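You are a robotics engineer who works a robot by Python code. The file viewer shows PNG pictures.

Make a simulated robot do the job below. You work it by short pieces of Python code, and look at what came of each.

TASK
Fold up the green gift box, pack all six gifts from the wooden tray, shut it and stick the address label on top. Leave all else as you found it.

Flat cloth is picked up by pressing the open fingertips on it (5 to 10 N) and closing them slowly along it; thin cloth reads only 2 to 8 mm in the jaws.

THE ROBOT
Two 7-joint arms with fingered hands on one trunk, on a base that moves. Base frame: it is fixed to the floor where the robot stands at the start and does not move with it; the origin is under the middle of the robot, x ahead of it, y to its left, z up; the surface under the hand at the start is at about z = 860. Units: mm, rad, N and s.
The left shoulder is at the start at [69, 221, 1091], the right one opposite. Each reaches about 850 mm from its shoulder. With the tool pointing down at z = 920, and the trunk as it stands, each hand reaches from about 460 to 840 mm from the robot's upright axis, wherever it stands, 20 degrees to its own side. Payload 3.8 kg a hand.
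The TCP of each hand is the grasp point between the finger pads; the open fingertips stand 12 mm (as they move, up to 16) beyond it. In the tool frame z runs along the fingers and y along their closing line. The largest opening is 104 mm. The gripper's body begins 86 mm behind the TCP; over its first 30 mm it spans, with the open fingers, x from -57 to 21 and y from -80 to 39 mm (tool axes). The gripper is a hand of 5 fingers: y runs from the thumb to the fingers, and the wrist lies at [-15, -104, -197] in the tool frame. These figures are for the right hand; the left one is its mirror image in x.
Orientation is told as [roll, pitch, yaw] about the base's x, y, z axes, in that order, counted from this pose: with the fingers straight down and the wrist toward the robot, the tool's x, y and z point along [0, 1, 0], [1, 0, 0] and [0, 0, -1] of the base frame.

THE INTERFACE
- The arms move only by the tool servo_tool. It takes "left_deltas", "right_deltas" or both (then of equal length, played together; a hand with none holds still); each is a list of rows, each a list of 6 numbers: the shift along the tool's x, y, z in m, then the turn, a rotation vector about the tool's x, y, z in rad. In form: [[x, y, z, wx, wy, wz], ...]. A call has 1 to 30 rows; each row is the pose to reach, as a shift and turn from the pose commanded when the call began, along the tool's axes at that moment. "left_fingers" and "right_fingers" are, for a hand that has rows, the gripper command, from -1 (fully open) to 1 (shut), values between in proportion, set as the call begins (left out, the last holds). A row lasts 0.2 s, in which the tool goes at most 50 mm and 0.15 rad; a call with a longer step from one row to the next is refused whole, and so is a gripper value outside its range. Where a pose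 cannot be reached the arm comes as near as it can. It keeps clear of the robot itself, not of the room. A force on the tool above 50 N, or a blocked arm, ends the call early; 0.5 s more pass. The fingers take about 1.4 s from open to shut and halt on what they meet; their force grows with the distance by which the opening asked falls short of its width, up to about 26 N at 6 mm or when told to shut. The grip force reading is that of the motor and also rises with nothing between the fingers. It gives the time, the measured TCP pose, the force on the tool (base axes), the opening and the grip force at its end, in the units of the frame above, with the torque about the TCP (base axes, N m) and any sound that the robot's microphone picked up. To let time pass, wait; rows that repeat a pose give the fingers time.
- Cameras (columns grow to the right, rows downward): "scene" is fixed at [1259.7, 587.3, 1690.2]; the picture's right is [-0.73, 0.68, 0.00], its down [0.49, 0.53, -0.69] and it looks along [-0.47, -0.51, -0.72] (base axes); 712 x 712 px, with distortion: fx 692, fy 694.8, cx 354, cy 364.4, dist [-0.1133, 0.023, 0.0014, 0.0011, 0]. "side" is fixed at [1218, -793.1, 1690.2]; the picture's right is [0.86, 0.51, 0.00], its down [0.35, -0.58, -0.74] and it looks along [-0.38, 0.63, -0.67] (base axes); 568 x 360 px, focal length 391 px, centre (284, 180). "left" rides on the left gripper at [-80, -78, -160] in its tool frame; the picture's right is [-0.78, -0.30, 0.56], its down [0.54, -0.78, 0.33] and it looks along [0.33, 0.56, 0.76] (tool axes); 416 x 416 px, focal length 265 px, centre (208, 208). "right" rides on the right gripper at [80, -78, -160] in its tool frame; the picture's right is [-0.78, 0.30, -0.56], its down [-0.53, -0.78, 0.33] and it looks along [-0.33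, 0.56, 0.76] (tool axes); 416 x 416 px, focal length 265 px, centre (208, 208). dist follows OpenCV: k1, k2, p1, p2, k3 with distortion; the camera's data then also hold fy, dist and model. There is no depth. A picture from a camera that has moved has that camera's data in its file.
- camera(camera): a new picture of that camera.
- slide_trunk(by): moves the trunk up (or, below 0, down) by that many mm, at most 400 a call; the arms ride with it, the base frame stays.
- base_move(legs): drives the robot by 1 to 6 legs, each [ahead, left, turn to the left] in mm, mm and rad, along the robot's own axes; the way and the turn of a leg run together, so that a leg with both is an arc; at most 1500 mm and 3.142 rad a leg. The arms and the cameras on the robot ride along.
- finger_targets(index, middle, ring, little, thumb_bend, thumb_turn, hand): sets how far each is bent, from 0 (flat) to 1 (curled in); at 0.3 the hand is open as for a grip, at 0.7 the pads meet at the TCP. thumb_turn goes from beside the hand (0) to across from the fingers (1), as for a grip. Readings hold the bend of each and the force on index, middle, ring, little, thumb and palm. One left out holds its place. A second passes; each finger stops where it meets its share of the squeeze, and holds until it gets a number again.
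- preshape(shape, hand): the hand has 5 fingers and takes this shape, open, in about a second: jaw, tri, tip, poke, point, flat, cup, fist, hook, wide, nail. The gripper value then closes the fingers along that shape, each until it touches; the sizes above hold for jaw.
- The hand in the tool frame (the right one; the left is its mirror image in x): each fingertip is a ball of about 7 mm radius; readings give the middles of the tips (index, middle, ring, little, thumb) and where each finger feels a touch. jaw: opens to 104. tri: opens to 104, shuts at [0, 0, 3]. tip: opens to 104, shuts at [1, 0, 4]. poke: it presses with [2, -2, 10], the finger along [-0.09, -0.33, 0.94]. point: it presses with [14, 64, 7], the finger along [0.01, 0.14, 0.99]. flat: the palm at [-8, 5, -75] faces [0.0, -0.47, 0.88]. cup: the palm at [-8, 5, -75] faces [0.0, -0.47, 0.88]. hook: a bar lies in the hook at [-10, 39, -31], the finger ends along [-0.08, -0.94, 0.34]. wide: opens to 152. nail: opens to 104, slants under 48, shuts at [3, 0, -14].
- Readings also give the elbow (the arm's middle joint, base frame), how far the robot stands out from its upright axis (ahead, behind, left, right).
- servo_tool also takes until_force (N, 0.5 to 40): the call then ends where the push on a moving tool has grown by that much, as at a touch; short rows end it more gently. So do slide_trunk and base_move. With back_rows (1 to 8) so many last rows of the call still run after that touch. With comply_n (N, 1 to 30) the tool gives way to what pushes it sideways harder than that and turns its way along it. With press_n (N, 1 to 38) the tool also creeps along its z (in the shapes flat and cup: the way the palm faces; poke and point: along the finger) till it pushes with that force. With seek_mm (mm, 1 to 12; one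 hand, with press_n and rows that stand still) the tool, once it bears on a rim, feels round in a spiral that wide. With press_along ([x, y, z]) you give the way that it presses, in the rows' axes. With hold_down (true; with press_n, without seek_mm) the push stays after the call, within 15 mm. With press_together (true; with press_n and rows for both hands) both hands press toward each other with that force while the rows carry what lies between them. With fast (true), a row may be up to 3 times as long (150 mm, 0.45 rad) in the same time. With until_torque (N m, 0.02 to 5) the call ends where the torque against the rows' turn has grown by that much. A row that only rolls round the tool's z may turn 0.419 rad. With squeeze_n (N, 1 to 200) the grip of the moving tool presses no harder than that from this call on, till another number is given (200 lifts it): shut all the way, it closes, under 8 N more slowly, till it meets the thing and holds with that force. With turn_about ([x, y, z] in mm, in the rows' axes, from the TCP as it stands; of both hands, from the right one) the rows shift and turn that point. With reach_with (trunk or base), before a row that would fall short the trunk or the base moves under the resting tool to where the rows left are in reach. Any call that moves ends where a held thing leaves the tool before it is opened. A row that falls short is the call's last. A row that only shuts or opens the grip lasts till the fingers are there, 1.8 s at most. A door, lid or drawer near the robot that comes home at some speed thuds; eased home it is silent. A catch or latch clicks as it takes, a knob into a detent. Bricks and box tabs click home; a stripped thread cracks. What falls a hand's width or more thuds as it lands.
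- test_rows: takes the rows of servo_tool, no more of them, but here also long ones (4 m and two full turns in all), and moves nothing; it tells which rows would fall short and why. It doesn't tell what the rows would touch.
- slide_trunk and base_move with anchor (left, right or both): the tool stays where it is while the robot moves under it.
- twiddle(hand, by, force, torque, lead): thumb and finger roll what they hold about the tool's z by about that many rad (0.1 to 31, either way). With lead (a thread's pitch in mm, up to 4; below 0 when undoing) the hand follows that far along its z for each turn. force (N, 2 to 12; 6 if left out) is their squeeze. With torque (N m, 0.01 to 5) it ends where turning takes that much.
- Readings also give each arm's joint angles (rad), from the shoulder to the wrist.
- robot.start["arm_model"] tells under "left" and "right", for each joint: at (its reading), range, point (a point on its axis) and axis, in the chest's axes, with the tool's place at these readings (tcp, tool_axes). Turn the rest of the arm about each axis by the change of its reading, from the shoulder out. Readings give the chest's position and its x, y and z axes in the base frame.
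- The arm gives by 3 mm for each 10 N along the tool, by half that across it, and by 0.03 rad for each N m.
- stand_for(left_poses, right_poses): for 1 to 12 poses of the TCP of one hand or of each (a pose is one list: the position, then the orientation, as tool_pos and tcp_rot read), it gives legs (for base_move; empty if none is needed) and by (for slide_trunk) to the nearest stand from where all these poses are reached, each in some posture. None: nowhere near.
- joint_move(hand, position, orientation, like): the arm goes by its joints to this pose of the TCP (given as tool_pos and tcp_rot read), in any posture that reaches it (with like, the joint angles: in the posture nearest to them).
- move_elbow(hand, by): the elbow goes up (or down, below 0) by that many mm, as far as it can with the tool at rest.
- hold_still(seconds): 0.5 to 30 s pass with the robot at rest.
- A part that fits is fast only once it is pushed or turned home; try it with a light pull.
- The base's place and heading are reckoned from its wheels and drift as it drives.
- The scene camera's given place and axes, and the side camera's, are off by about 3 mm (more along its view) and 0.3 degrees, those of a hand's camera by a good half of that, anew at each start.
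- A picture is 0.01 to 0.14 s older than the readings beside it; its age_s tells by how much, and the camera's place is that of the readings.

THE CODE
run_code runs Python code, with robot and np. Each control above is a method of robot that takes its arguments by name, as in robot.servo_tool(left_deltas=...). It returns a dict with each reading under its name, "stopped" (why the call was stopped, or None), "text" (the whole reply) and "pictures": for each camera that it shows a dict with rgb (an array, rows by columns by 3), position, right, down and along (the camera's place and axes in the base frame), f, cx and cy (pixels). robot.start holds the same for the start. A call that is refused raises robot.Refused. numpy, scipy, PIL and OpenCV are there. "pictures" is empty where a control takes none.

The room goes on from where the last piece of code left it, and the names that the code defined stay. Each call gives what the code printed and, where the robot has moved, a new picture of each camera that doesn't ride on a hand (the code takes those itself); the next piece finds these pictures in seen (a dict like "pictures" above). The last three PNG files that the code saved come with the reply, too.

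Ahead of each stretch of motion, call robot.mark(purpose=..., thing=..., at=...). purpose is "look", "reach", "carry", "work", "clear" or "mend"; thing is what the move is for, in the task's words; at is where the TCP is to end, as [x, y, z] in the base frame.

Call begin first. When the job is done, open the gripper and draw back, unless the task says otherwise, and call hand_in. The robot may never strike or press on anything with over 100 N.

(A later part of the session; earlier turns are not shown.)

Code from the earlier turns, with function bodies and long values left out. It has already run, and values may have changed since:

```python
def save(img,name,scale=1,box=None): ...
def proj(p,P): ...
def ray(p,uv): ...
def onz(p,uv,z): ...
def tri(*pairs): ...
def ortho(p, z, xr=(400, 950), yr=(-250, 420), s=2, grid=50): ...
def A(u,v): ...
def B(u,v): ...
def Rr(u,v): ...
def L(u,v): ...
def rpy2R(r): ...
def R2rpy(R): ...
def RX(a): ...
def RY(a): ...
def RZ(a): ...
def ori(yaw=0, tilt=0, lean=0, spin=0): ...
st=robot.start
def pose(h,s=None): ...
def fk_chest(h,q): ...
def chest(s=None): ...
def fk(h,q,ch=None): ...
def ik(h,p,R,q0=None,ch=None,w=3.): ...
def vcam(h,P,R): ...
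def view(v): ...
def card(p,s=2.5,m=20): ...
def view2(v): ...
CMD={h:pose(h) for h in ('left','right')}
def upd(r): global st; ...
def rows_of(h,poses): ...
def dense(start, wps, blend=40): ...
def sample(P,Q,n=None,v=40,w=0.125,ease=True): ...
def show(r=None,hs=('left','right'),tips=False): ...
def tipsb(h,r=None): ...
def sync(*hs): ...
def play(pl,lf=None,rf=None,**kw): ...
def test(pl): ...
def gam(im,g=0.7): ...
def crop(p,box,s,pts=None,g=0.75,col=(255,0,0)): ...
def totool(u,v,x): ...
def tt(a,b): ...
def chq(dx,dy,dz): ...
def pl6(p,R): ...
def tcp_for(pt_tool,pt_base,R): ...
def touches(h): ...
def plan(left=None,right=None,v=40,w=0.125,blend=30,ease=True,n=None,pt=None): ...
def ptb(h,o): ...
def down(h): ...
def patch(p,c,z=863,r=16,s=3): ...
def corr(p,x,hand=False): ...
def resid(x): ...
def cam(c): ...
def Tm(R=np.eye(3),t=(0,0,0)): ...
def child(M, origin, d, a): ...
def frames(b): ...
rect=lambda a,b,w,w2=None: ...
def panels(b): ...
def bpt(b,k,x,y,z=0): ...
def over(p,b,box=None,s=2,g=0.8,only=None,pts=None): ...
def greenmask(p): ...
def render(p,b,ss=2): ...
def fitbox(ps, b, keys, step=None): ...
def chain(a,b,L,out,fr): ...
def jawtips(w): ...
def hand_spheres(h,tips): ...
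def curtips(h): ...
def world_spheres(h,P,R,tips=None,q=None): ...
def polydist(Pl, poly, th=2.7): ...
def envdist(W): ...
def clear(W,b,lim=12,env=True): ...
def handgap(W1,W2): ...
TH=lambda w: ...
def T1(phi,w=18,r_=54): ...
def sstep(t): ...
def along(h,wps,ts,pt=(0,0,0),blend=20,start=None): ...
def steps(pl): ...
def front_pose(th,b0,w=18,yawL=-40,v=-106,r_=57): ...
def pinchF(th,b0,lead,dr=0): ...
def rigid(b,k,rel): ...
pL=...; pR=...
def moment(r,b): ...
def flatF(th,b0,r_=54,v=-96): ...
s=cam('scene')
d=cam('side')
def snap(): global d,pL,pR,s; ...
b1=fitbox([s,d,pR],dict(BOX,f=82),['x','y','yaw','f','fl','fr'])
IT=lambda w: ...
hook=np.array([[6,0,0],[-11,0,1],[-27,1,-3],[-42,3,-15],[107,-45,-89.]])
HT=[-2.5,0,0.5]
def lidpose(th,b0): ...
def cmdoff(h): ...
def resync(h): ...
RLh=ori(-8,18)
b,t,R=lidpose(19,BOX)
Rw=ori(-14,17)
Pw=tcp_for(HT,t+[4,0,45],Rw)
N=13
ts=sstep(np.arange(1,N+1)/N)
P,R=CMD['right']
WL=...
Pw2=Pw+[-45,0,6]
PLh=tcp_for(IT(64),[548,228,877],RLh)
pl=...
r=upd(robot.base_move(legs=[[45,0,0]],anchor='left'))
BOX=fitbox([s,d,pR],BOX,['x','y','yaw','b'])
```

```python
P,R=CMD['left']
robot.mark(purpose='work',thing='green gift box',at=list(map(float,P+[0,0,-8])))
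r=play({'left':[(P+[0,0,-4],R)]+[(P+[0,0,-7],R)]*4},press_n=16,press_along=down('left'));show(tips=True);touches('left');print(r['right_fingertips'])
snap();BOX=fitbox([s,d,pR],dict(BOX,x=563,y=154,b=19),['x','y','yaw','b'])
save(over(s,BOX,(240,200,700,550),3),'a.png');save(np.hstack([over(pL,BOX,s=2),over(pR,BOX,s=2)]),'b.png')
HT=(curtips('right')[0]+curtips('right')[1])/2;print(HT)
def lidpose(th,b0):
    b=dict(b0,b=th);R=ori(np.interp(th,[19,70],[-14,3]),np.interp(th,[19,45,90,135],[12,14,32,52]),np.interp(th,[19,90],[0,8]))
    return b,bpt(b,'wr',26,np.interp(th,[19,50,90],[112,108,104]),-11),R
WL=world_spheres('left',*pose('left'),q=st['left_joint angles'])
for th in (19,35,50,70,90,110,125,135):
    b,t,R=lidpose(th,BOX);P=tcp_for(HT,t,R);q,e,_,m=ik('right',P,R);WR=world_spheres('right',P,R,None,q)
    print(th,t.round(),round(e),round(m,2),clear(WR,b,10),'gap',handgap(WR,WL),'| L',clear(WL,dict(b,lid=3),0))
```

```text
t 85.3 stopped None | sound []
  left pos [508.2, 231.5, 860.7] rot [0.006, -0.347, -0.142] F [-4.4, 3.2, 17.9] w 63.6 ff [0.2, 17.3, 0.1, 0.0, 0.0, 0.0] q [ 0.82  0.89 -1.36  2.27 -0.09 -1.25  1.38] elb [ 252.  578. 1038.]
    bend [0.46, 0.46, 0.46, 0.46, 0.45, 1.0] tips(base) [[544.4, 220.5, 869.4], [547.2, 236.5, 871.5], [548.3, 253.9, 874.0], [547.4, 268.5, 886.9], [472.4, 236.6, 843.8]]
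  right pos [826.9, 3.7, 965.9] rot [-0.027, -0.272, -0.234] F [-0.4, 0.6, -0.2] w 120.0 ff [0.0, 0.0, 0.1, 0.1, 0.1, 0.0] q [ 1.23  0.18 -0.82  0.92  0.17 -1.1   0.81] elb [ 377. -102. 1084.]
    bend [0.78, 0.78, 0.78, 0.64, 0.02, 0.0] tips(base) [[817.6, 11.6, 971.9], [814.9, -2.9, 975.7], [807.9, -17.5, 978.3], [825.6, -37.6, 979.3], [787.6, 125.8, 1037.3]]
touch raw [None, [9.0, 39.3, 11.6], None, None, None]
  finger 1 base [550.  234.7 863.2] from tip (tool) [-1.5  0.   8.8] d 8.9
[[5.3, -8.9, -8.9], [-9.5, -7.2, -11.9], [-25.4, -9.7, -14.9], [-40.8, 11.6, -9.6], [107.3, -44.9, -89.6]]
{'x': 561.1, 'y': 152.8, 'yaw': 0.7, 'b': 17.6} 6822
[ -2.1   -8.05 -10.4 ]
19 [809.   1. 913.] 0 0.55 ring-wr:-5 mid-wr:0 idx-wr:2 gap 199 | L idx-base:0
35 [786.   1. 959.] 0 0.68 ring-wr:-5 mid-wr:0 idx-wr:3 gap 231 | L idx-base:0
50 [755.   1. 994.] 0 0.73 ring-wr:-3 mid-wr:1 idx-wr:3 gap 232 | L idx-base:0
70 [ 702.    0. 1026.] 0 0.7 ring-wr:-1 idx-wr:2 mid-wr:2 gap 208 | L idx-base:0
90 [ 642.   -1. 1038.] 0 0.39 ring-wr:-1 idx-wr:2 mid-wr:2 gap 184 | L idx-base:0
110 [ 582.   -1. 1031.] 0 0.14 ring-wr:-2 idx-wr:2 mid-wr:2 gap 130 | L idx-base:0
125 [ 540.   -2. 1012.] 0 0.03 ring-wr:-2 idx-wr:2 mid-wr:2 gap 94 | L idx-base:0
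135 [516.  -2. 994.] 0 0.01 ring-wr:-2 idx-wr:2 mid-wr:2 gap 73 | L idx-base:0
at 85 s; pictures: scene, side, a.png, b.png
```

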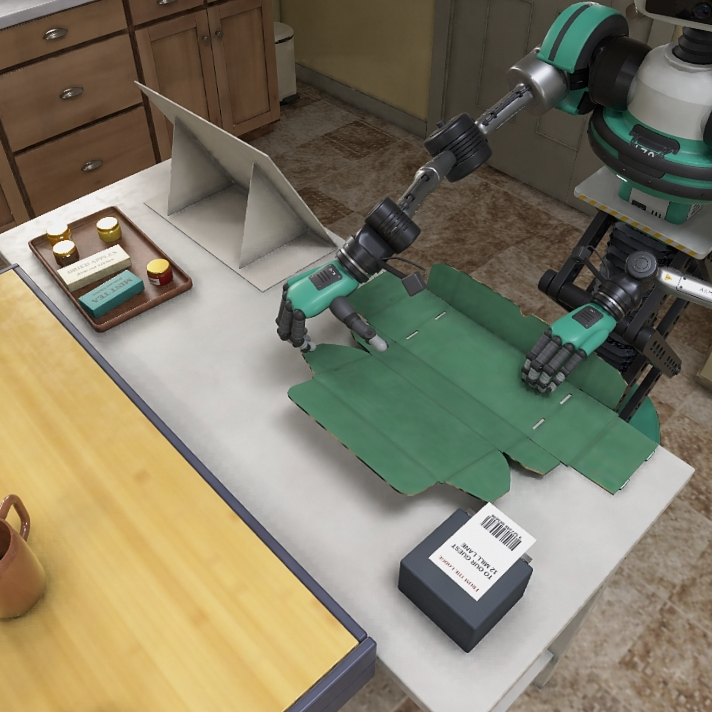

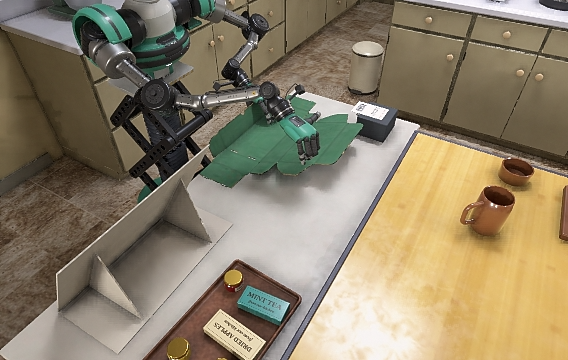

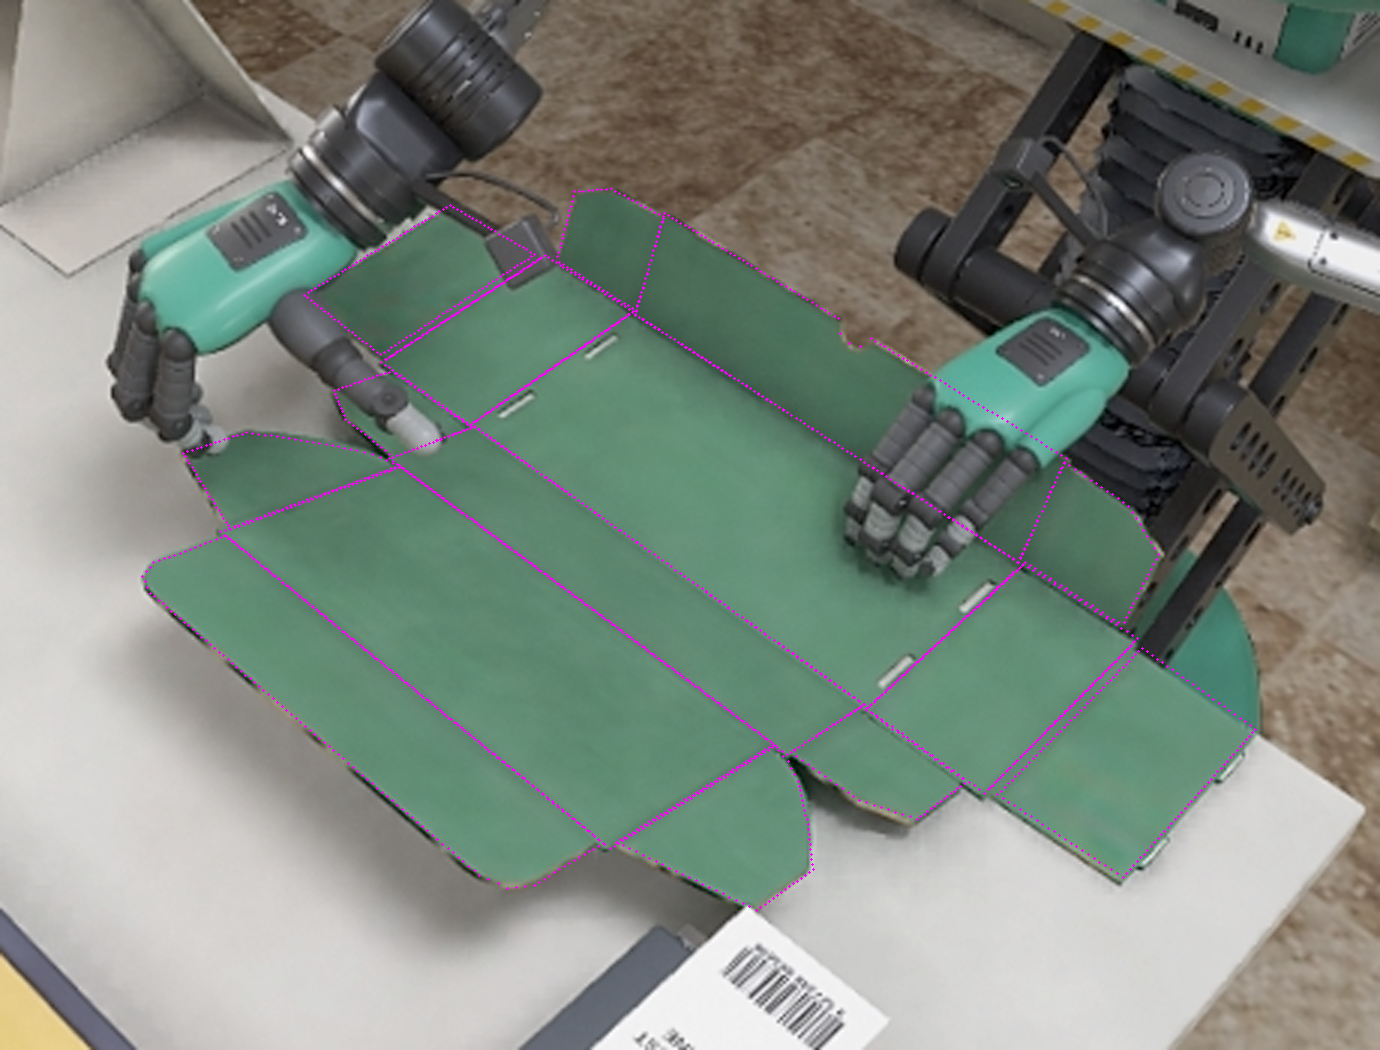

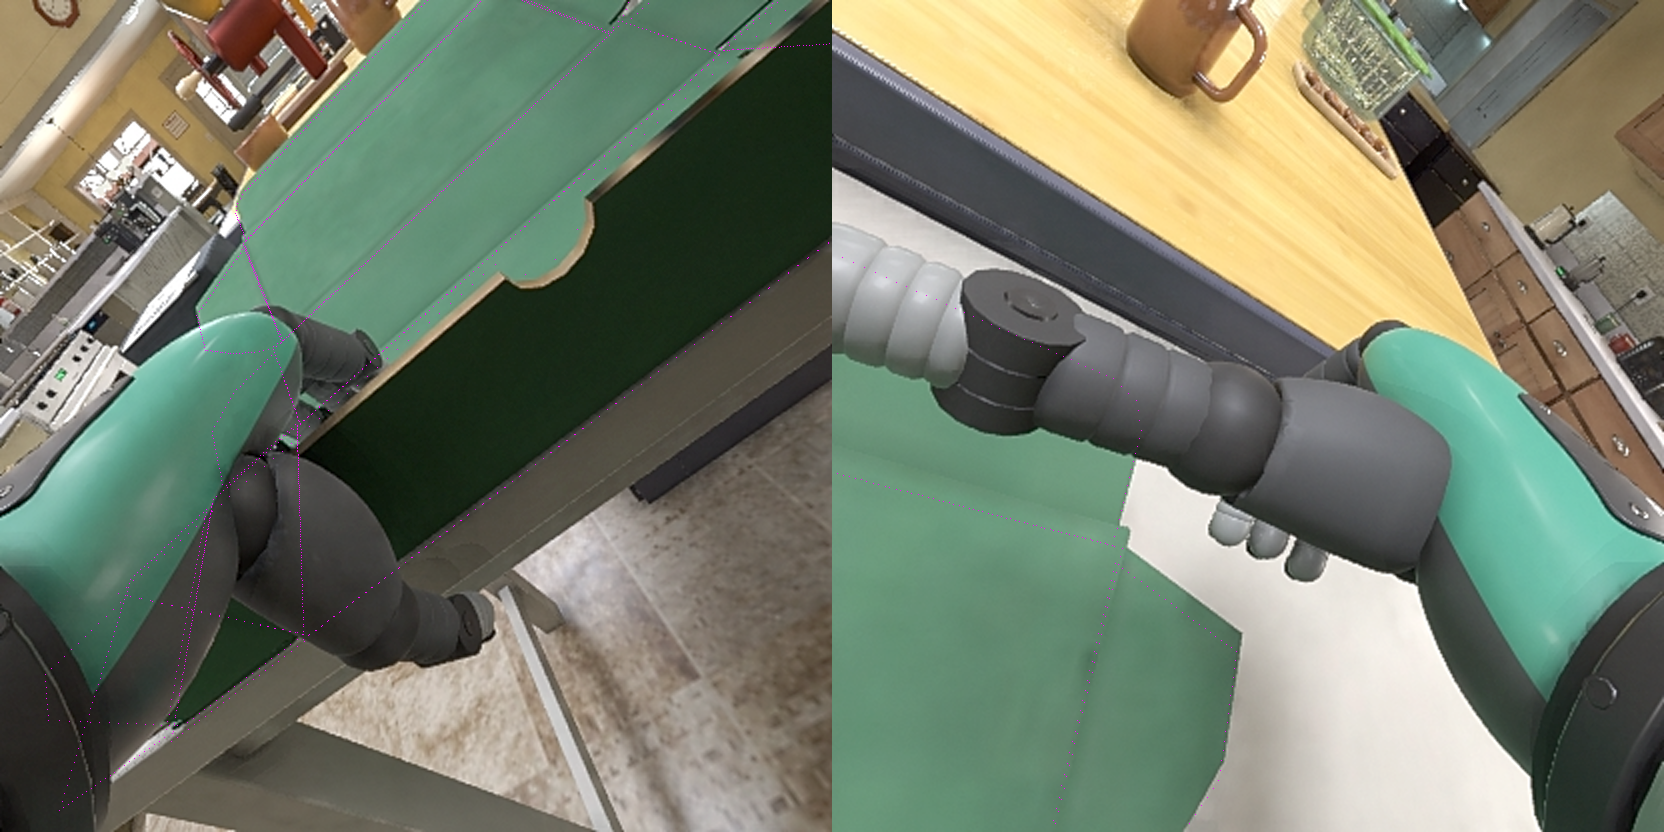

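```python
snap()
print(BOX)
show()
```

```text
{'x': 561.1, 'y': 152.8, 'yaw': 0.7, 'z': 863.0, 'pitch': 0.1, 'f': 77.0, 'b': 17.6, 'lid': 0.8, 'tuck': 0, 'wl': 0, 'wr': 0, 'fl': 0, 'fr': 0, 'bl': 0, 'br': 0, 'ol': 0, 'sl': 0, 'il': 0, 'orr': 0, 'sr': 0, 'ir': 0}
t 85.3 stopped None | sound []
  left pos [508.2, 231.5, 860.7] rot [0.006, -0.347, -0.142] F [-4.4, 3.2, 17.9] w 63.6 ff [0.2, 17.3, 0.1, 0.0, 0.0, 0.0] q [ 0.82  0.89 -1.36  2.27 -0.09 -1.25  1.38] elb [ 252.  578. 1038.]
  right pos [826.9, 3.7, 965.9] rot [-0.027, -0.272, -0.234] F [-0.4, 0.6, -0.2] w 120.0 ff [0.0, 0.0, 0.1, 0.1, 0.1, 0.0] q [ 1.23  0.18 -0.82  0.92  0.17 -1.1   0.81] elb [ 377. -102. 1084.]
at 85 s; pictures: none, as the robot has not moved
```

```python
save(over(s,BOX,(150,60,660,500),2),'a.png');save(over(d,BOX,(150,20,480,300),3),'b.png');save(np.hstack([over(pL,BOX,None,2),over(pR,BOX,None,2)]),'c.png')
```

```text
at 85 s; pictures: a.png, b.png, c.png
```

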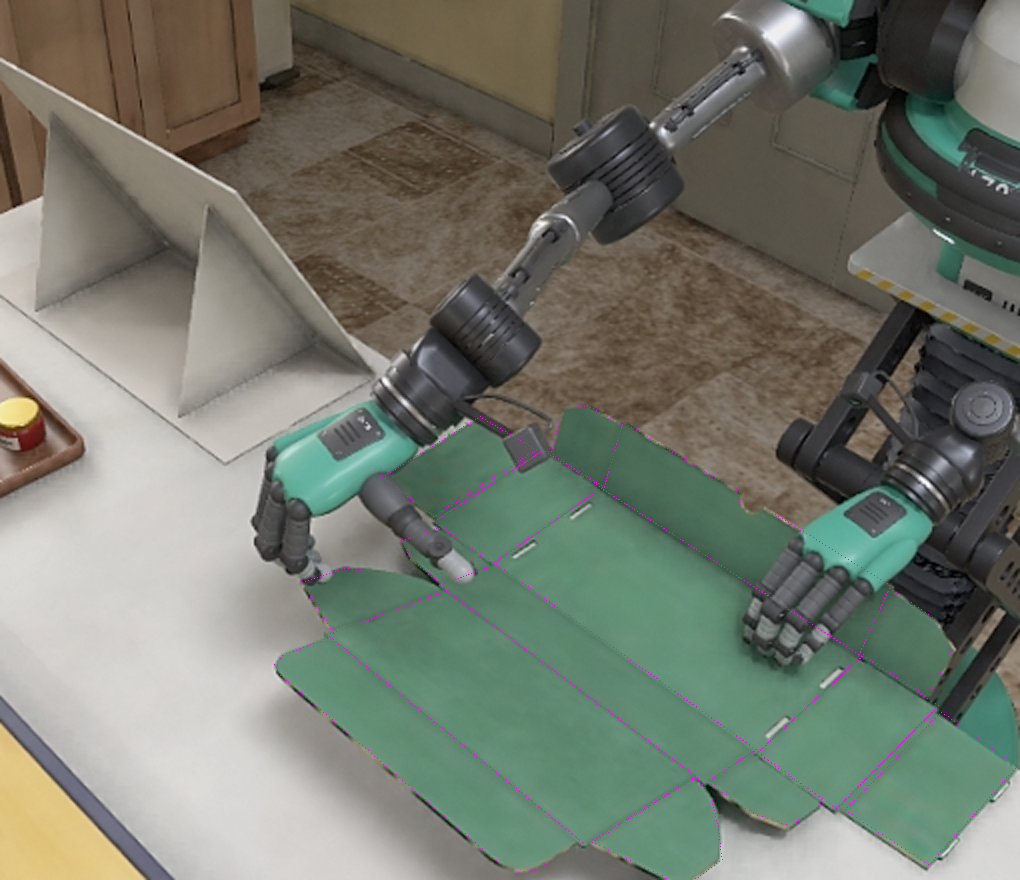

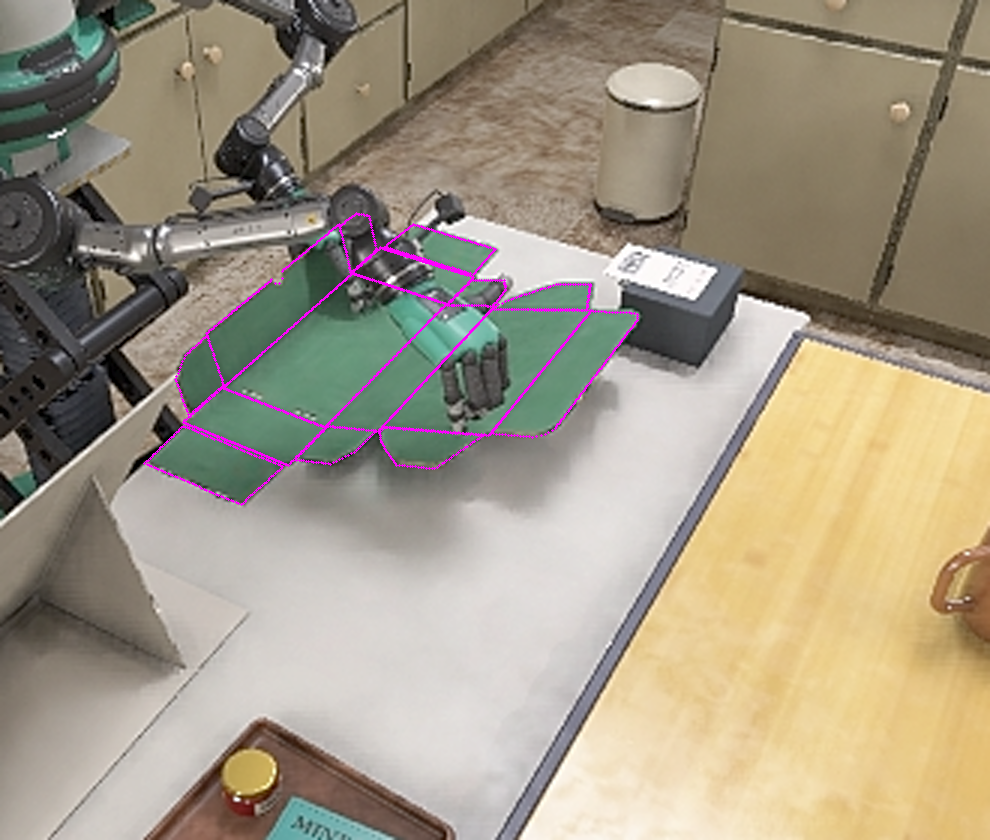

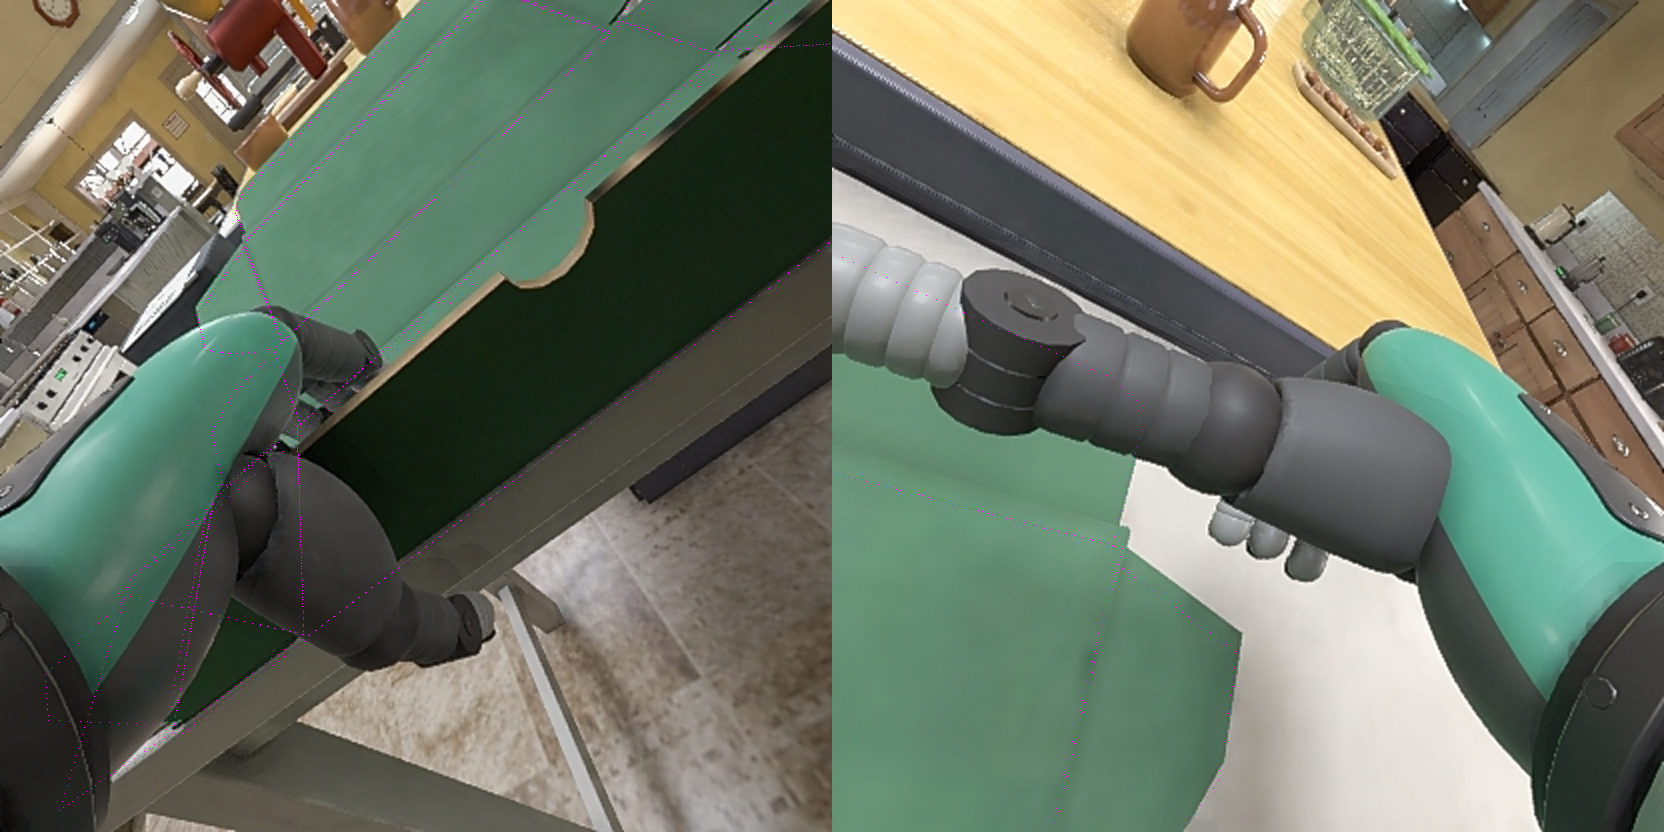

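```python
def lidpose(th,b0):
    b=dict(b0,b=th);R=ori(np.interp(th,[19,70],[-14,3]),np.interp(th,[19,45,90,135],[12,14,30,38]),np.interp(th,[19,90],[0,8]))
    return b,bpt(b,'wr',26,np.interp(th,[19,50,90],[110,106,102]),-11),R
print(curtips('right').round(1)); print(tipsb('right').round(1))
q=np.array(st['right_joint angles'])
WL=world_spheres('left',*pose('left'),q=np.array(st['left_joint angles']))
def chk(h,P,R,b,q,tips=None,other=None,lim=12,ch=None,tag=''):
    q,e,a,m=ik(h,P,R,q,ch);W=world_spheres(h,P,R,tips,q if ch is None else None)
    g=''
    if other is not None:
        D=np.linalg.norm(W[:,None,:3]-other[None,:,:3],axis=2)-W[:,None,3]-other[None,:,3];g='gap %d'%D.min()
    print(tag,P.round(0),'ik',round(e,1),round(a,2),'m',round(m,2),np.round(q,2),g,'|',clear(W,b,lim));return q
b=dict(BOX);R=ori(-14,12)
for p in [bpt(b,'wr',26,136,25),bpt(b,'wr',26,136,0),bpt(b,'wr',26,132,-17),bpt(b,'wr',26,112,-16)]:
    q=chk('right',tcp_for(HT,p,R),R,b,q,other=WL,tag=str(p.round()))
for th in [20,30,45,60,75,90,105,120,130,138]:
    b,p,R=lidpose(th,BOX);q=chk('right',tcp_for(HT,p,R),R,b,q,other=WL,tag=str(th));print('    L:',clear(WL,b,10,False))
```

```text
[[  5.3  -8.9  -8.9]
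 [ -9.5  -7.2 -11.9]
 [-25.4  -9.7 -14.9]
 [-40.8  11.6  -9.6]
 [107.3 -44.9 -89.6]]
[[ 817.6   11.6  971.9]
 [ 814.9   -2.9  975.7]
 [ 807.9  -17.5  978.3]
 [ 825.6  -37.6  979.3]
 [ 787.6  125.8 1037.3]]
[821.   1. 951.] [832.   1. 942.] ik 0.0 0.0 m 0.52 [ 1.25  0.14 -0.8   0.79  0.21 -1.05  0.78] gap 202 | 
[829.   2. 927.] [840.   1. 919.] ik 0.0 0.0 m 0.47 [ 1.26  0.1  -0.81  0.65  0.2  -0.95  0.78] gap 191 | idx-wr:9 idx-lid:12
[831.   2. 910.] [841.   1. 901.] ik 0.0 0.0 m 0.44 [ 1.26  0.07 -0.82  0.58  0.19 -0.9   0.79] gap 184 | ring-wr:10
[812.   1. 904.] [822.   1. 896.] ik 0.0 0.0 m 0.53 [ 1.17  0.16 -0.82  0.81  0.17 -0.99  0.83] gap 194 | ring-wr:0 idx-wr:5 mid-wr:5
20 [816.   1. 907.] ik 0.0 0.0 m 0.56 [ 1.15  0.19 -0.81  0.89  0.18 -1.04  0.83] gap 201 | ring-wr:-5 mid-wr:0 idx-wr:1
    L: idx-base:0 palm-front:1 mid-base:2 ring-base:4 palm-fl:6
30 [803.   2. 936.] ik 0.0 0.0 m 0.64 [ 1.12  0.27 -0.79  1.08  0.24 -1.1   0.78] gap 221 | ring-wr:-5 mid-wr:0 idx-wr:2
    L: idx-base:0 palm-front:1 mid-base:2 ring-base:4 palm-fl:6
45 [776.   2. 974.] ik 0.0 0.0 m 0.76 [ 1.07  0.39 -0.75  1.33  0.34 -1.17  0.72] gap 234 | ring-wr:-4 mid-wr:1 idx-wr:3
    L: idx-base:0 palm-front:1 mid-base:2 ring-base:4 palm-fl:6
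60 [ 740.    3. 1004.] ik 0.0 0.0 m 0.81 [ 0.97  0.52 -0.7   1.61  0.37 -1.17  0.73] gap 220 | ring-wr:-2 mid-wr:1 idx-wr:2 idx-tuck:12
    L: idx-base:0 palm-front:1 mid-base:2 ring-base:4 palm-fl:6
75 [ 699.    3. 1023.] ik 0.0 0.0 m 0.63 [ 0.85  0.64 -0.65  1.85  0.36 -1.14  0.78] gap 202 | ring-wr:-1 idx-wr:2 mid-wr:2 palm-tuck:9
    L: idx-base:0 palm-front:1 mid-base:2 ring-base:4 palm-fl:6
90 [ 654.    3. 1031.] ik 0.0 0.0 m 0.4 [ 0.7   0.73 -0.59  2.08  0.26 -1.13  0.91] gap 186 | ring-wr:-1 idx-wr:2 mid-wr:2
    L: idx-base:0 palm-front:1 mid-base:2 ring-base:4 palm-fl:6
105 [ 609.    2. 1029.] ik 0.0 0.0 m 0.21 [ 0.55  0.81 -0.55  2.27  0.16 -1.14  1.  ] gap 159 | ring-wr:-1 idx-wr:1 mid-wr:2
    L: idx-base:0 palm-front:1 mid-base:2 ring-base:4 palm-fl:6
120 [ 567.    1. 1014.] ik 0.0 0.0 m 0.06 [ 0.37  0.89 -0.52  2.42  0.   -1.12  1.11] gap 128 | ring-wr:-1 idx-wr:1 mid-wr:2
    L: idx-base:0 palm-front:1 mid-base:2 ring-base:4 palm-fl:6
130 [541.   1. 999.] ik 1.5 0.0 m 0.0 [ 0.26  0.97 -0.55  2.48 -0.14 -1.09  1.23] gap 101 | ring-wr:-1 idx-wr:1 mid-wr:2 thumb-tuck:3
    L: idx-base:0 palm-front:1 mid-base:2 ring-base:4 palm-fl:6
138 [523.   1. 983.] ik 10.9 0.01 m 0.0 [ 0.5   1.15 -0.9   2.48 -0.28 -1.1   1.53] gap 81 | thumb-tuck:-5 ring-wr:-1 idx-wr:1 mid-wr:2
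    L: idx-base:0 palm-front:1 mid-base:2 mid-lid:3 palm-lid:4 ring-base:4 ring-lid:4 palm-fl:6 lit-lid:9
at 85 s; pictures: none, as the robot has not moved
```

```python
b=dict(BOX);R=ori(-14,12)
wp=[(bpt(b,'wr',26,136,22),R),(bpt(b,'wr',26,136,-6),R),(bpt(b,'wr',26,130,-19),R),(bpt(b,'wr',26,112,-18),R)]
wp+=[lidpose(th,BOX)[1:] for th in (22,30,40,50,60,70,80)]
pl=plan(right=wp,v=18,w=0.08,blend=8,pt={'right':HT});steps(pl);print(len(pl['right']))
robot.mark(purpose='work',thing='back wall of the gift box',at=pl['right'][-1][0].round().tolist())
r=play(pl);show();touches('right')
snap();BOX=fitbox([s,d,pL],dict(BOX,b=80),['x','y','yaw','b','lid','f'])
save(over(s,BOX,(150,60,660,500),2),'a.png');save(over(d,BOX,(150,20,480,300),3),'b.png');save(np.hstack([over(pL,BOX,None,2),over(pR,BOX,None,2)]),'c.png')
```

```text
right max step 17.2 0.047
18
t 89.4 stopped None | sound []
  left pos [507.8, 230.9, 859.8] rot [0.005, -0.35, -0.141] F [-3.8, 3.8, 18.6] w 63.3 ff [0.0, 18.0, 0.0, 0.0, 0.1, 0.1] q [ 0.82  0.89 -1.36  2.27 -0.1  -1.25  1.38] elb [ 252.  578. 1038.]
  right pos [681.1, 2.5, 1029.9] rot [0.135, -0.462, -0.007] F [1.9, 0.5, -0.9] w 120.9 ff [1.0, 0.0, 0.2, 0.1, 0.1, 0.1] q [ 0.8   0.68 -0.62  1.95  0.34 -1.14  0.82] elb [ 282. -240. 1021.]
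touch raw [[6.1, -13.4, -12.1], None, [-24.2, -14.2, -19.2], None, None]
  finger 0 base [ 663.4    7.  1035.4] from tip (tool) [ 0.6 -5.2 -3. ] d 6.0
  finger 2 base [ 661.2  -23.9 1037.7] from tip (tool) [ 1.2 -4.5 -4.3] d 6.3
{'x': 563.3, 'y': 154.8, 'yaw': 0.4, 'b': 80.9, 'lid': 0.1, 'f': 87.7} 6064
at 89 s; pictures: scene, side, a.png, b.png, c.png
```

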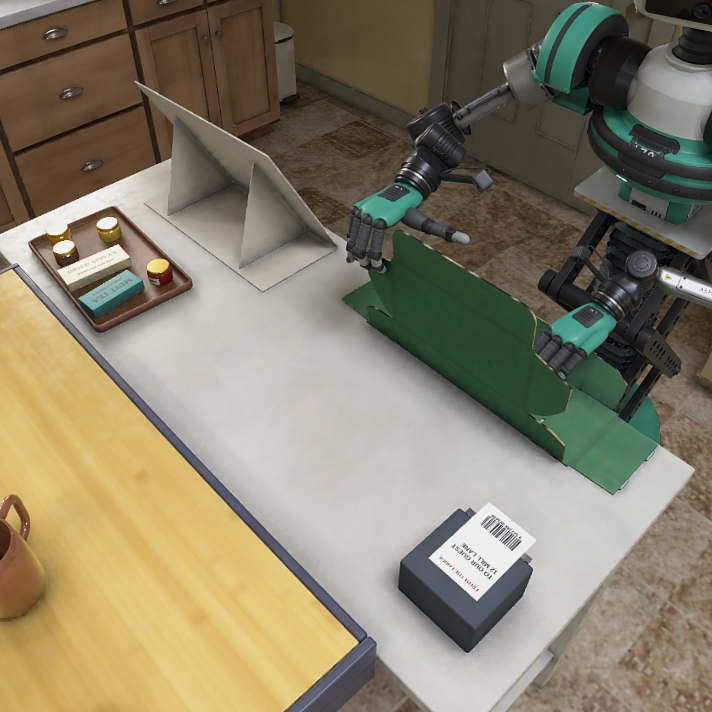

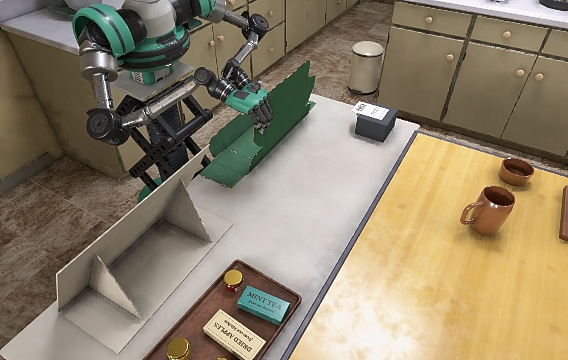

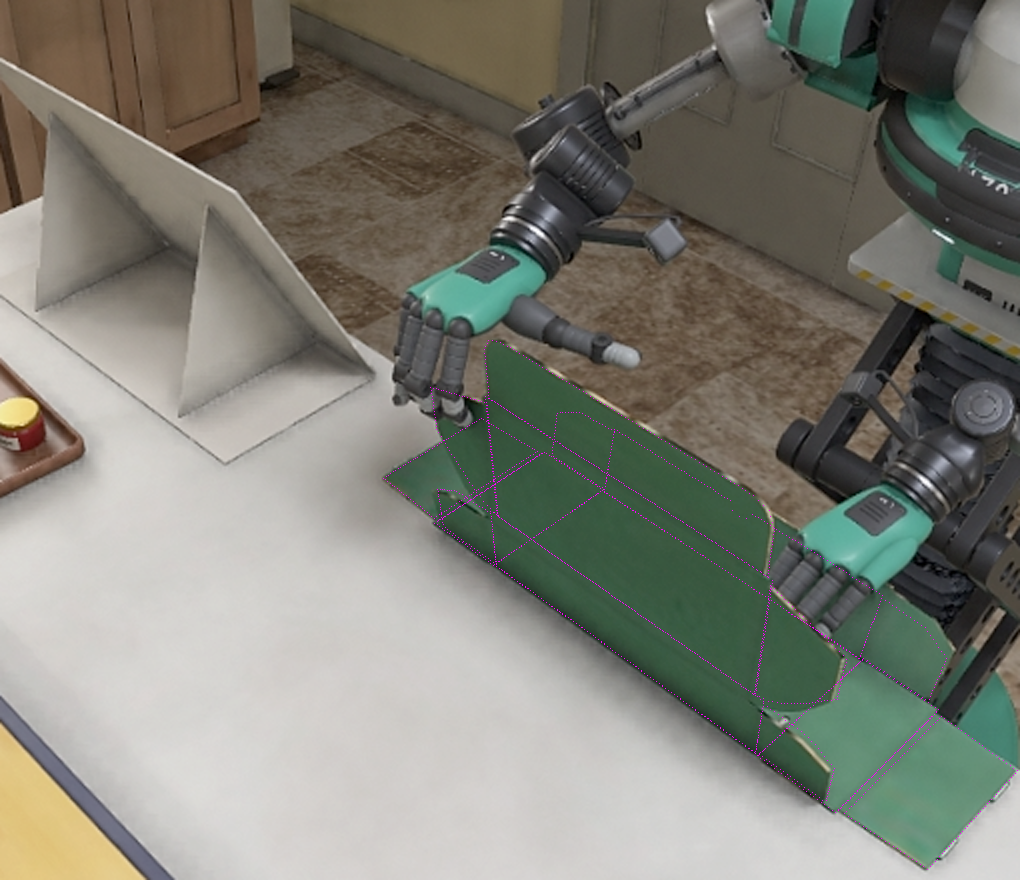

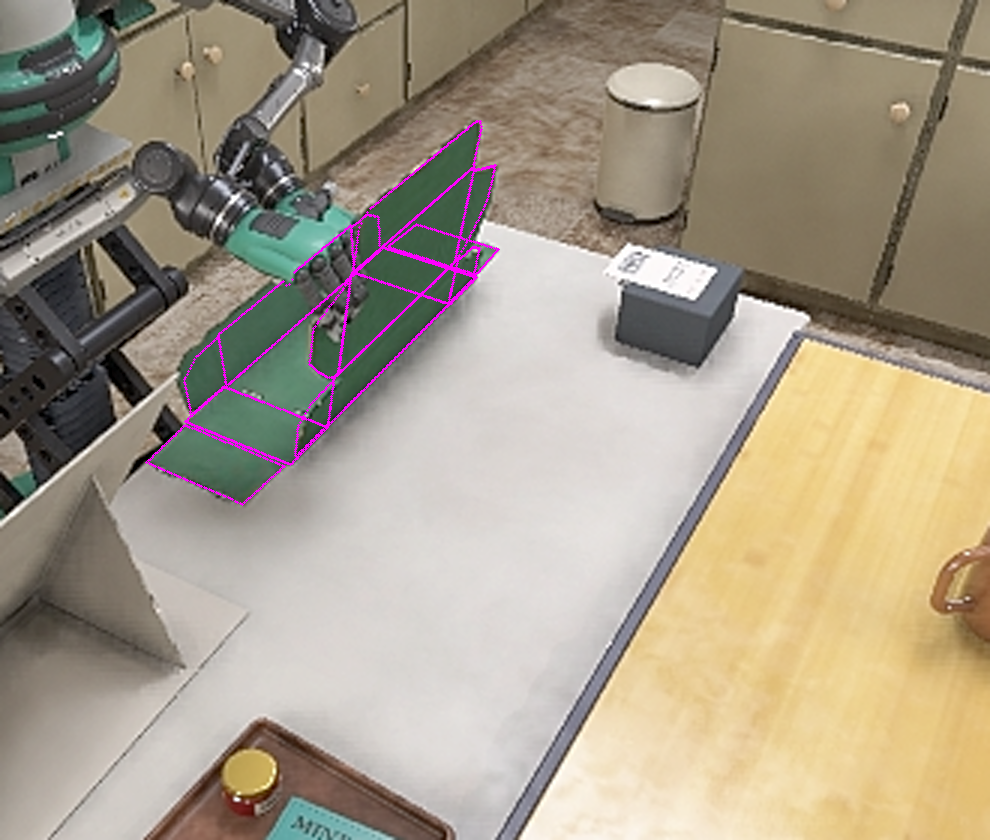

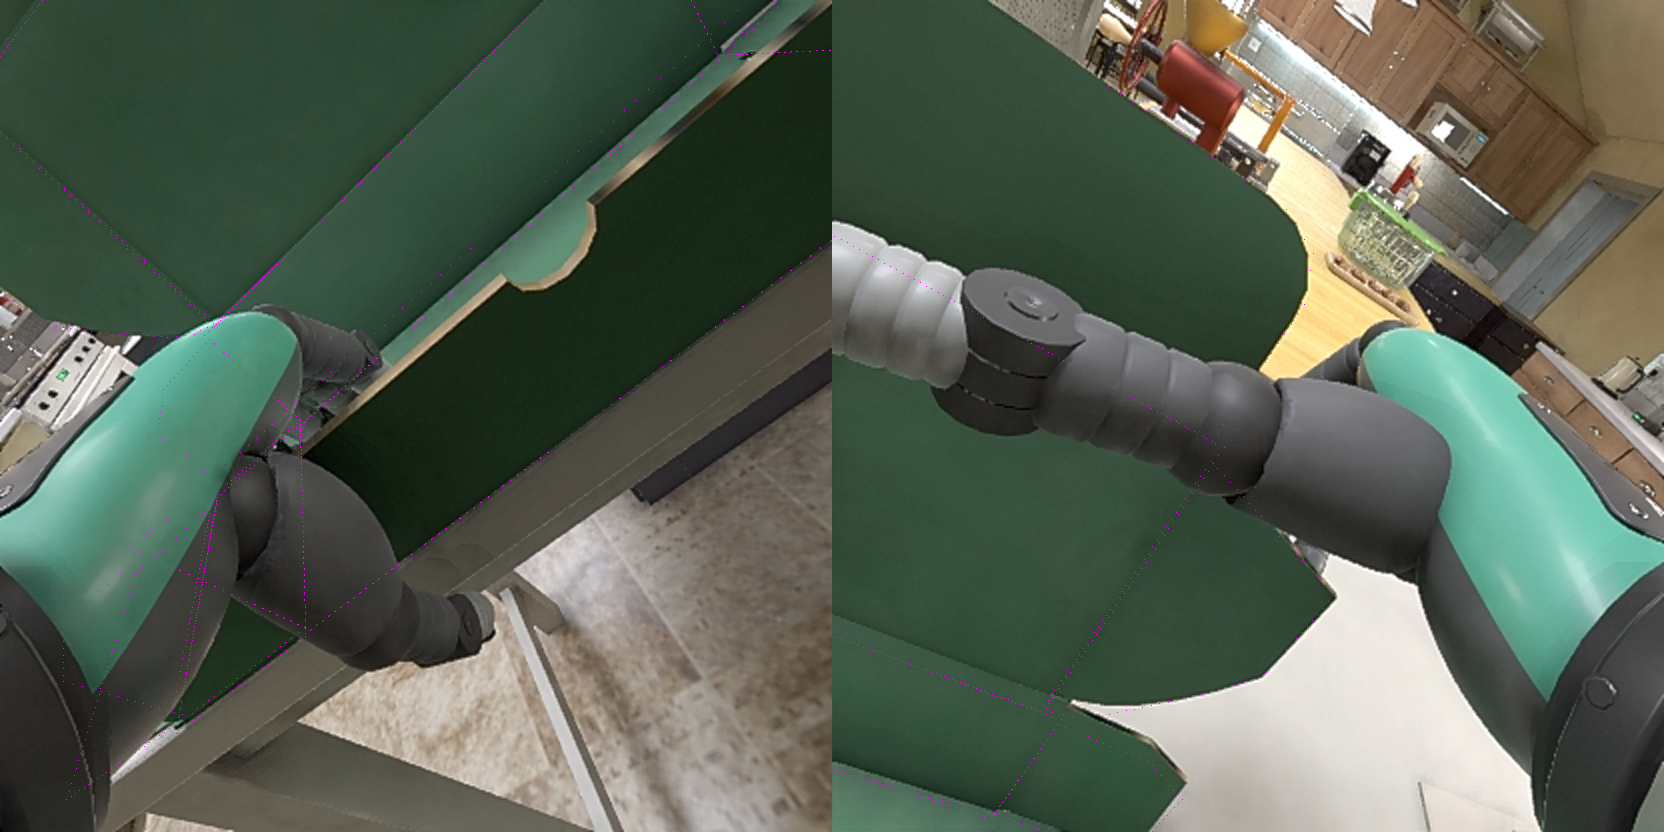

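```python
BOX.update(x=561.3,y=153,yaw=0.7,f=77,b=81,lid=0)
for (yw,tl,ln) in [(3,38,8),(3,45,8),(3,38,16),(-5,40,16),(10,40,16),(10,34,18),(-10,40,8),(3,30,18)]:
    q=np.array(st['right_joint angles'])
    for th in (110,135):
        b=dict(BOX,b=th);R=ori(yw,tl,ln);p=bpt(b,'wr',28,102,-11)
        q=chk('right',tcp_for(HT,p,R),R,b,q,other=WL,tag=str((yw,tl,ln,th)))
```

```text
(3, 38, 8, 110) [ 597.   -0. 1026.] ik 0.0 0.0 m 0.15 [ 0.43  0.83 -0.53  2.33 -0.01 -1.08  1.07] gap 138 | ring-wr:-1 idx-wr:2 mid-wr:2
(3, 38, 8, 135) [531.  -1. 990.] ik 7.5 0.0 m 0.0 [ 0.43  1.12 -0.79  2.48 -0.23 -1.09  1.46] gap 90 | ring-wr:-1 thumb-tuck:0 idx-wr:2 mid-wr:2
(3, 45, 8, 110) [ 597.   -0. 1028.] ik 0.0 0.0 m 0.14 [ 0.33  0.81 -0.52  2.34 -0.22 -0.98  1.15] gap 120 | ring-wr:-2 idx-wr:2 mid-wr:2
(3, 45, 8, 135) [531.  -1. 992.] ik 3.6 0.01 m 0.0 [ 0.23  1.06 -0.69  2.48 -0.49 -1.04  1.5 ] gap 82 | ring-wr:-1 idx-wr:2 mid-wr:2 thumb-tuck:8
(3, 38, 16, 110) [ 597.    0. 1027.] ik 0.0 0.0 m 0.15 [ 0.35  0.81 -0.44  2.33  0.03 -1.    1.14] gap 153 | ring-wr:-3 mid-wr:2 idx-wr:3
(3, 38, 16, 135) [531.  -0. 991.] ik 6.0 0.01 m 0.0 [-0.03  0.75 -0.3   2.48 -0.15 -0.92  1.11] gap 104 | ring-wr:-3 thumb-tuck:0 mid-wr:2 idx-wr:3
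(-5, 40, 16, 110) [ 597.   -2. 1027.] ik 0.0 0.0 m 0.15 [ 0.37  0.73 -0.53  2.34 -0.2  -1.16  1.23] gap 136 | ring-wr:-6 mid-wr:1 idx-wr:4
(-5, 40, 16, 135) [531.  -2. 991.] ik 5.6 0.01 m 0.0 [ 0.42  1.05 -0.85  2.48 -0.38 -1.24  1.64] gap 96 | thumb-tuck:-7 ring-wr:-6 mid-wr:1 idx-wr:4
(10, 40, 16, 110) [ 596.    2. 1027.] ik 0.0 0.0 m 0.17 [ 0.3   0.87 -0.39  2.31  0.13 -0.83  1.08] gap 160 | ring-wr:0 idx-wr:2 mid-wr:3
(10, 40, 16, 135) [531.   1. 991.] ik 0.5 0.0 m 0.0 [-0.07  0.93 -0.26  2.48 -0.1  -0.76  1.21] gap 104 | ring-wr:-1 idx-wr:2 mid-wr:2 thumb-tuck:9
(10, 34, 18, 110) [ 596.    2. 1026.] ik 0.0 0.0 m 0.19 [ 0.36  0.87 -0.37  2.29  0.33 -0.89  0.99] gap 172 | ring-wr:0 idx-wr:2 mid-wr:3
(10, 34, 18, 135) [530.   1. 990.] ik 0.0 0.0 m 0.01 [-0.01  0.96 -0.24  2.48  0.14 -0.82  1.13] gap 115 | ring-wr:-1 idx-wr:2 mid-wr:2 thumb-tuck:7
(-10, 40, 8, 110) [ 597.   -3. 1027.] ik 0.0 0.0 m 0.17 [ 0.51  0.71 -0.67  2.32 -0.29 -1.35  1.19] gap 119 | ring-wr:-6 mid-wr:0 idx-wr:4 palm-tuck:9
(-10, 40, 8, 135) [531.  -4. 991.] ik 0.1 0.0 m 0.0 [ 0.31  0.84 -0.74  2.48 -0.46 -1.38  1.33] gap 72 | thumb-tuck:-9 ring-wr:-5 mid-wr:1 idx-wr:3 palm-tuck:12
(3, 30, 18, 110) [ 596.    1. 1025.] ik 0.0 0.0 m 0.19 [ 0.43  0.82 -0.42  2.3   0.28 -1.08  1.06] gap 179 | ring-wr:-2 idx-wr:2 mid-wr:2
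(3, 30, 18, 135) [530.   0. 989.] ik 2.7 0.0 m 0.0 [ 0.12  0.93 -0.34  2.48  0.11 -1.01  1.19] gap 118 | ring-wr:-3 mid-wr:2 thumb-tuck:2 idx-wr:3
at 89 s; pictures: none, as the robot has not moved
```

```python
def lp2(th,off=-11,r=102,x=28):
    R=ori(np.interp(th,[80,120],[3,10]),np.interp(th,[80,120],[26.5,35]),np.interp(th,[80,120],[7,17]))
    b=dict(BOX,b=th);return bpt(b,'wr',x,r,off),R
q=np.array(st['right_joint angles'])
for th in (90,105,120,136):
    p,R=lp2(th);q=chk('right',tcp_for(HT,p,R),R,dict(BOX,b=th),q,other=WL,tag=str(th))
Rb=ori(10,30,17)
back=[(bpt(dict(BOX,b=th),'wr',28,102,-11),Rr) for th,Rr in ((125,ori(10,35,17)),(110,ori(10,34,17)),(95,ori(10,32,17)),(82,Rb),(72,Rb))]
b74=dict(BOX,b=74)
out=[(bpt(b74,'wr',45,104,-24),Rb),(bpt(b74,'wr',95,108,-28),ori(12,25,20))]
for p,R in back[-2:]+out:
    for bb in (70,76):q=chk('right',tcp_for(HT,p,R),R,dict(BOX,b=bb),q,other=WL,tag='back %d'%bb)
```

```text
90 [ 656.    1. 1031.] ik 0.0 0.0 m 0.42 [ 0.7   0.75 -0.58  2.06  0.34 -1.1   0.88] gap 193 | ring-wr:0 idx-wr:2 mid-wr:2
105 [ 611.    2. 1029.] ik 0.0 0.0 m 0.24 [ 0.51  0.86 -0.48  2.25  0.32 -1.01  0.97] gap 179 | ring-wr:0 idx-wr:2 mid-wr:3
120 [ 568.    2. 1015.] ik 0.0 0.0 m 0.1 [ 0.23  0.94 -0.34  2.39  0.23 -0.87  1.08] gap 145 | ring-wr:0 idx-wr:2 mid-wr:2
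136 [528.   1. 988.] ik 0.5 0.0 m 0.0 [-0.03  0.94 -0.23  2.48  0.09 -0.81  1.12] gap 110 | ring-wr:-1 idx-wr:2 mid-wr:2 thumb-tuck:6
back 70 [ 679.    3. 1029.] ik 0.0 0.0 m 0.54 [ 0.65  0.68 -0.46  1.94  0.5  -0.93  0.73] gap 214 | lit-wr:-3 mid-wr:3 ring-wr:4
back 76 [ 679.    3. 1029.] ik 0.0 0.0 m 0.54 [ 0.65  0.68 -0.46  1.94  0.5  -0.93  0.73] gap 214 | idx-wr:-7 ring-wr:-4 mid-wr:-3 lit-wr:9
back 70 [ 708.    4. 1020.] ik 0.0 0.0 m 0.67 [ 0.71  0.63 -0.5   1.82  0.51 -0.88  0.68] gap 218 | idx-wr:-5 mid-wr:-3 ring-wr:-3
back 76 [ 708.    4. 1020.] ik 0.0 0.0 m 0.67 [ 0.71  0.63 -0.5   1.82  0.51 -0.88  0.68] gap 218 | 
back 70 [ 716.  -13. 1020.] ik 0.0 0.0 m 0.7 [ 0.72  0.66 -0.49  1.78  0.57 -0.85  0.64] gap 232 | idx-wr:1 mid-wr:4 ring-wr:5
back 76 [ 716.  -13. 1020.] ik 0.0 0.0 m 0.7 [ 0.72  0.66 -0.49  1.78  0.57 -0.85  0.64] gap 232 | 
back 70 [ 721.  -62. 1022.] ik 0.0 0.0 m 0.83 [ 0.77  0.73 -0.43  1.65  0.91 -0.86  0.41] gap 283 | 
back 76 [ 721.  -62. 1022.] ik 0.0 0.0 m 0.83 [ 0.77  0.73 -0.43  1.65  0.91 -0.86  0.41] gap 283 |
at 89 s; pictures: none, as the robot has not moved
```

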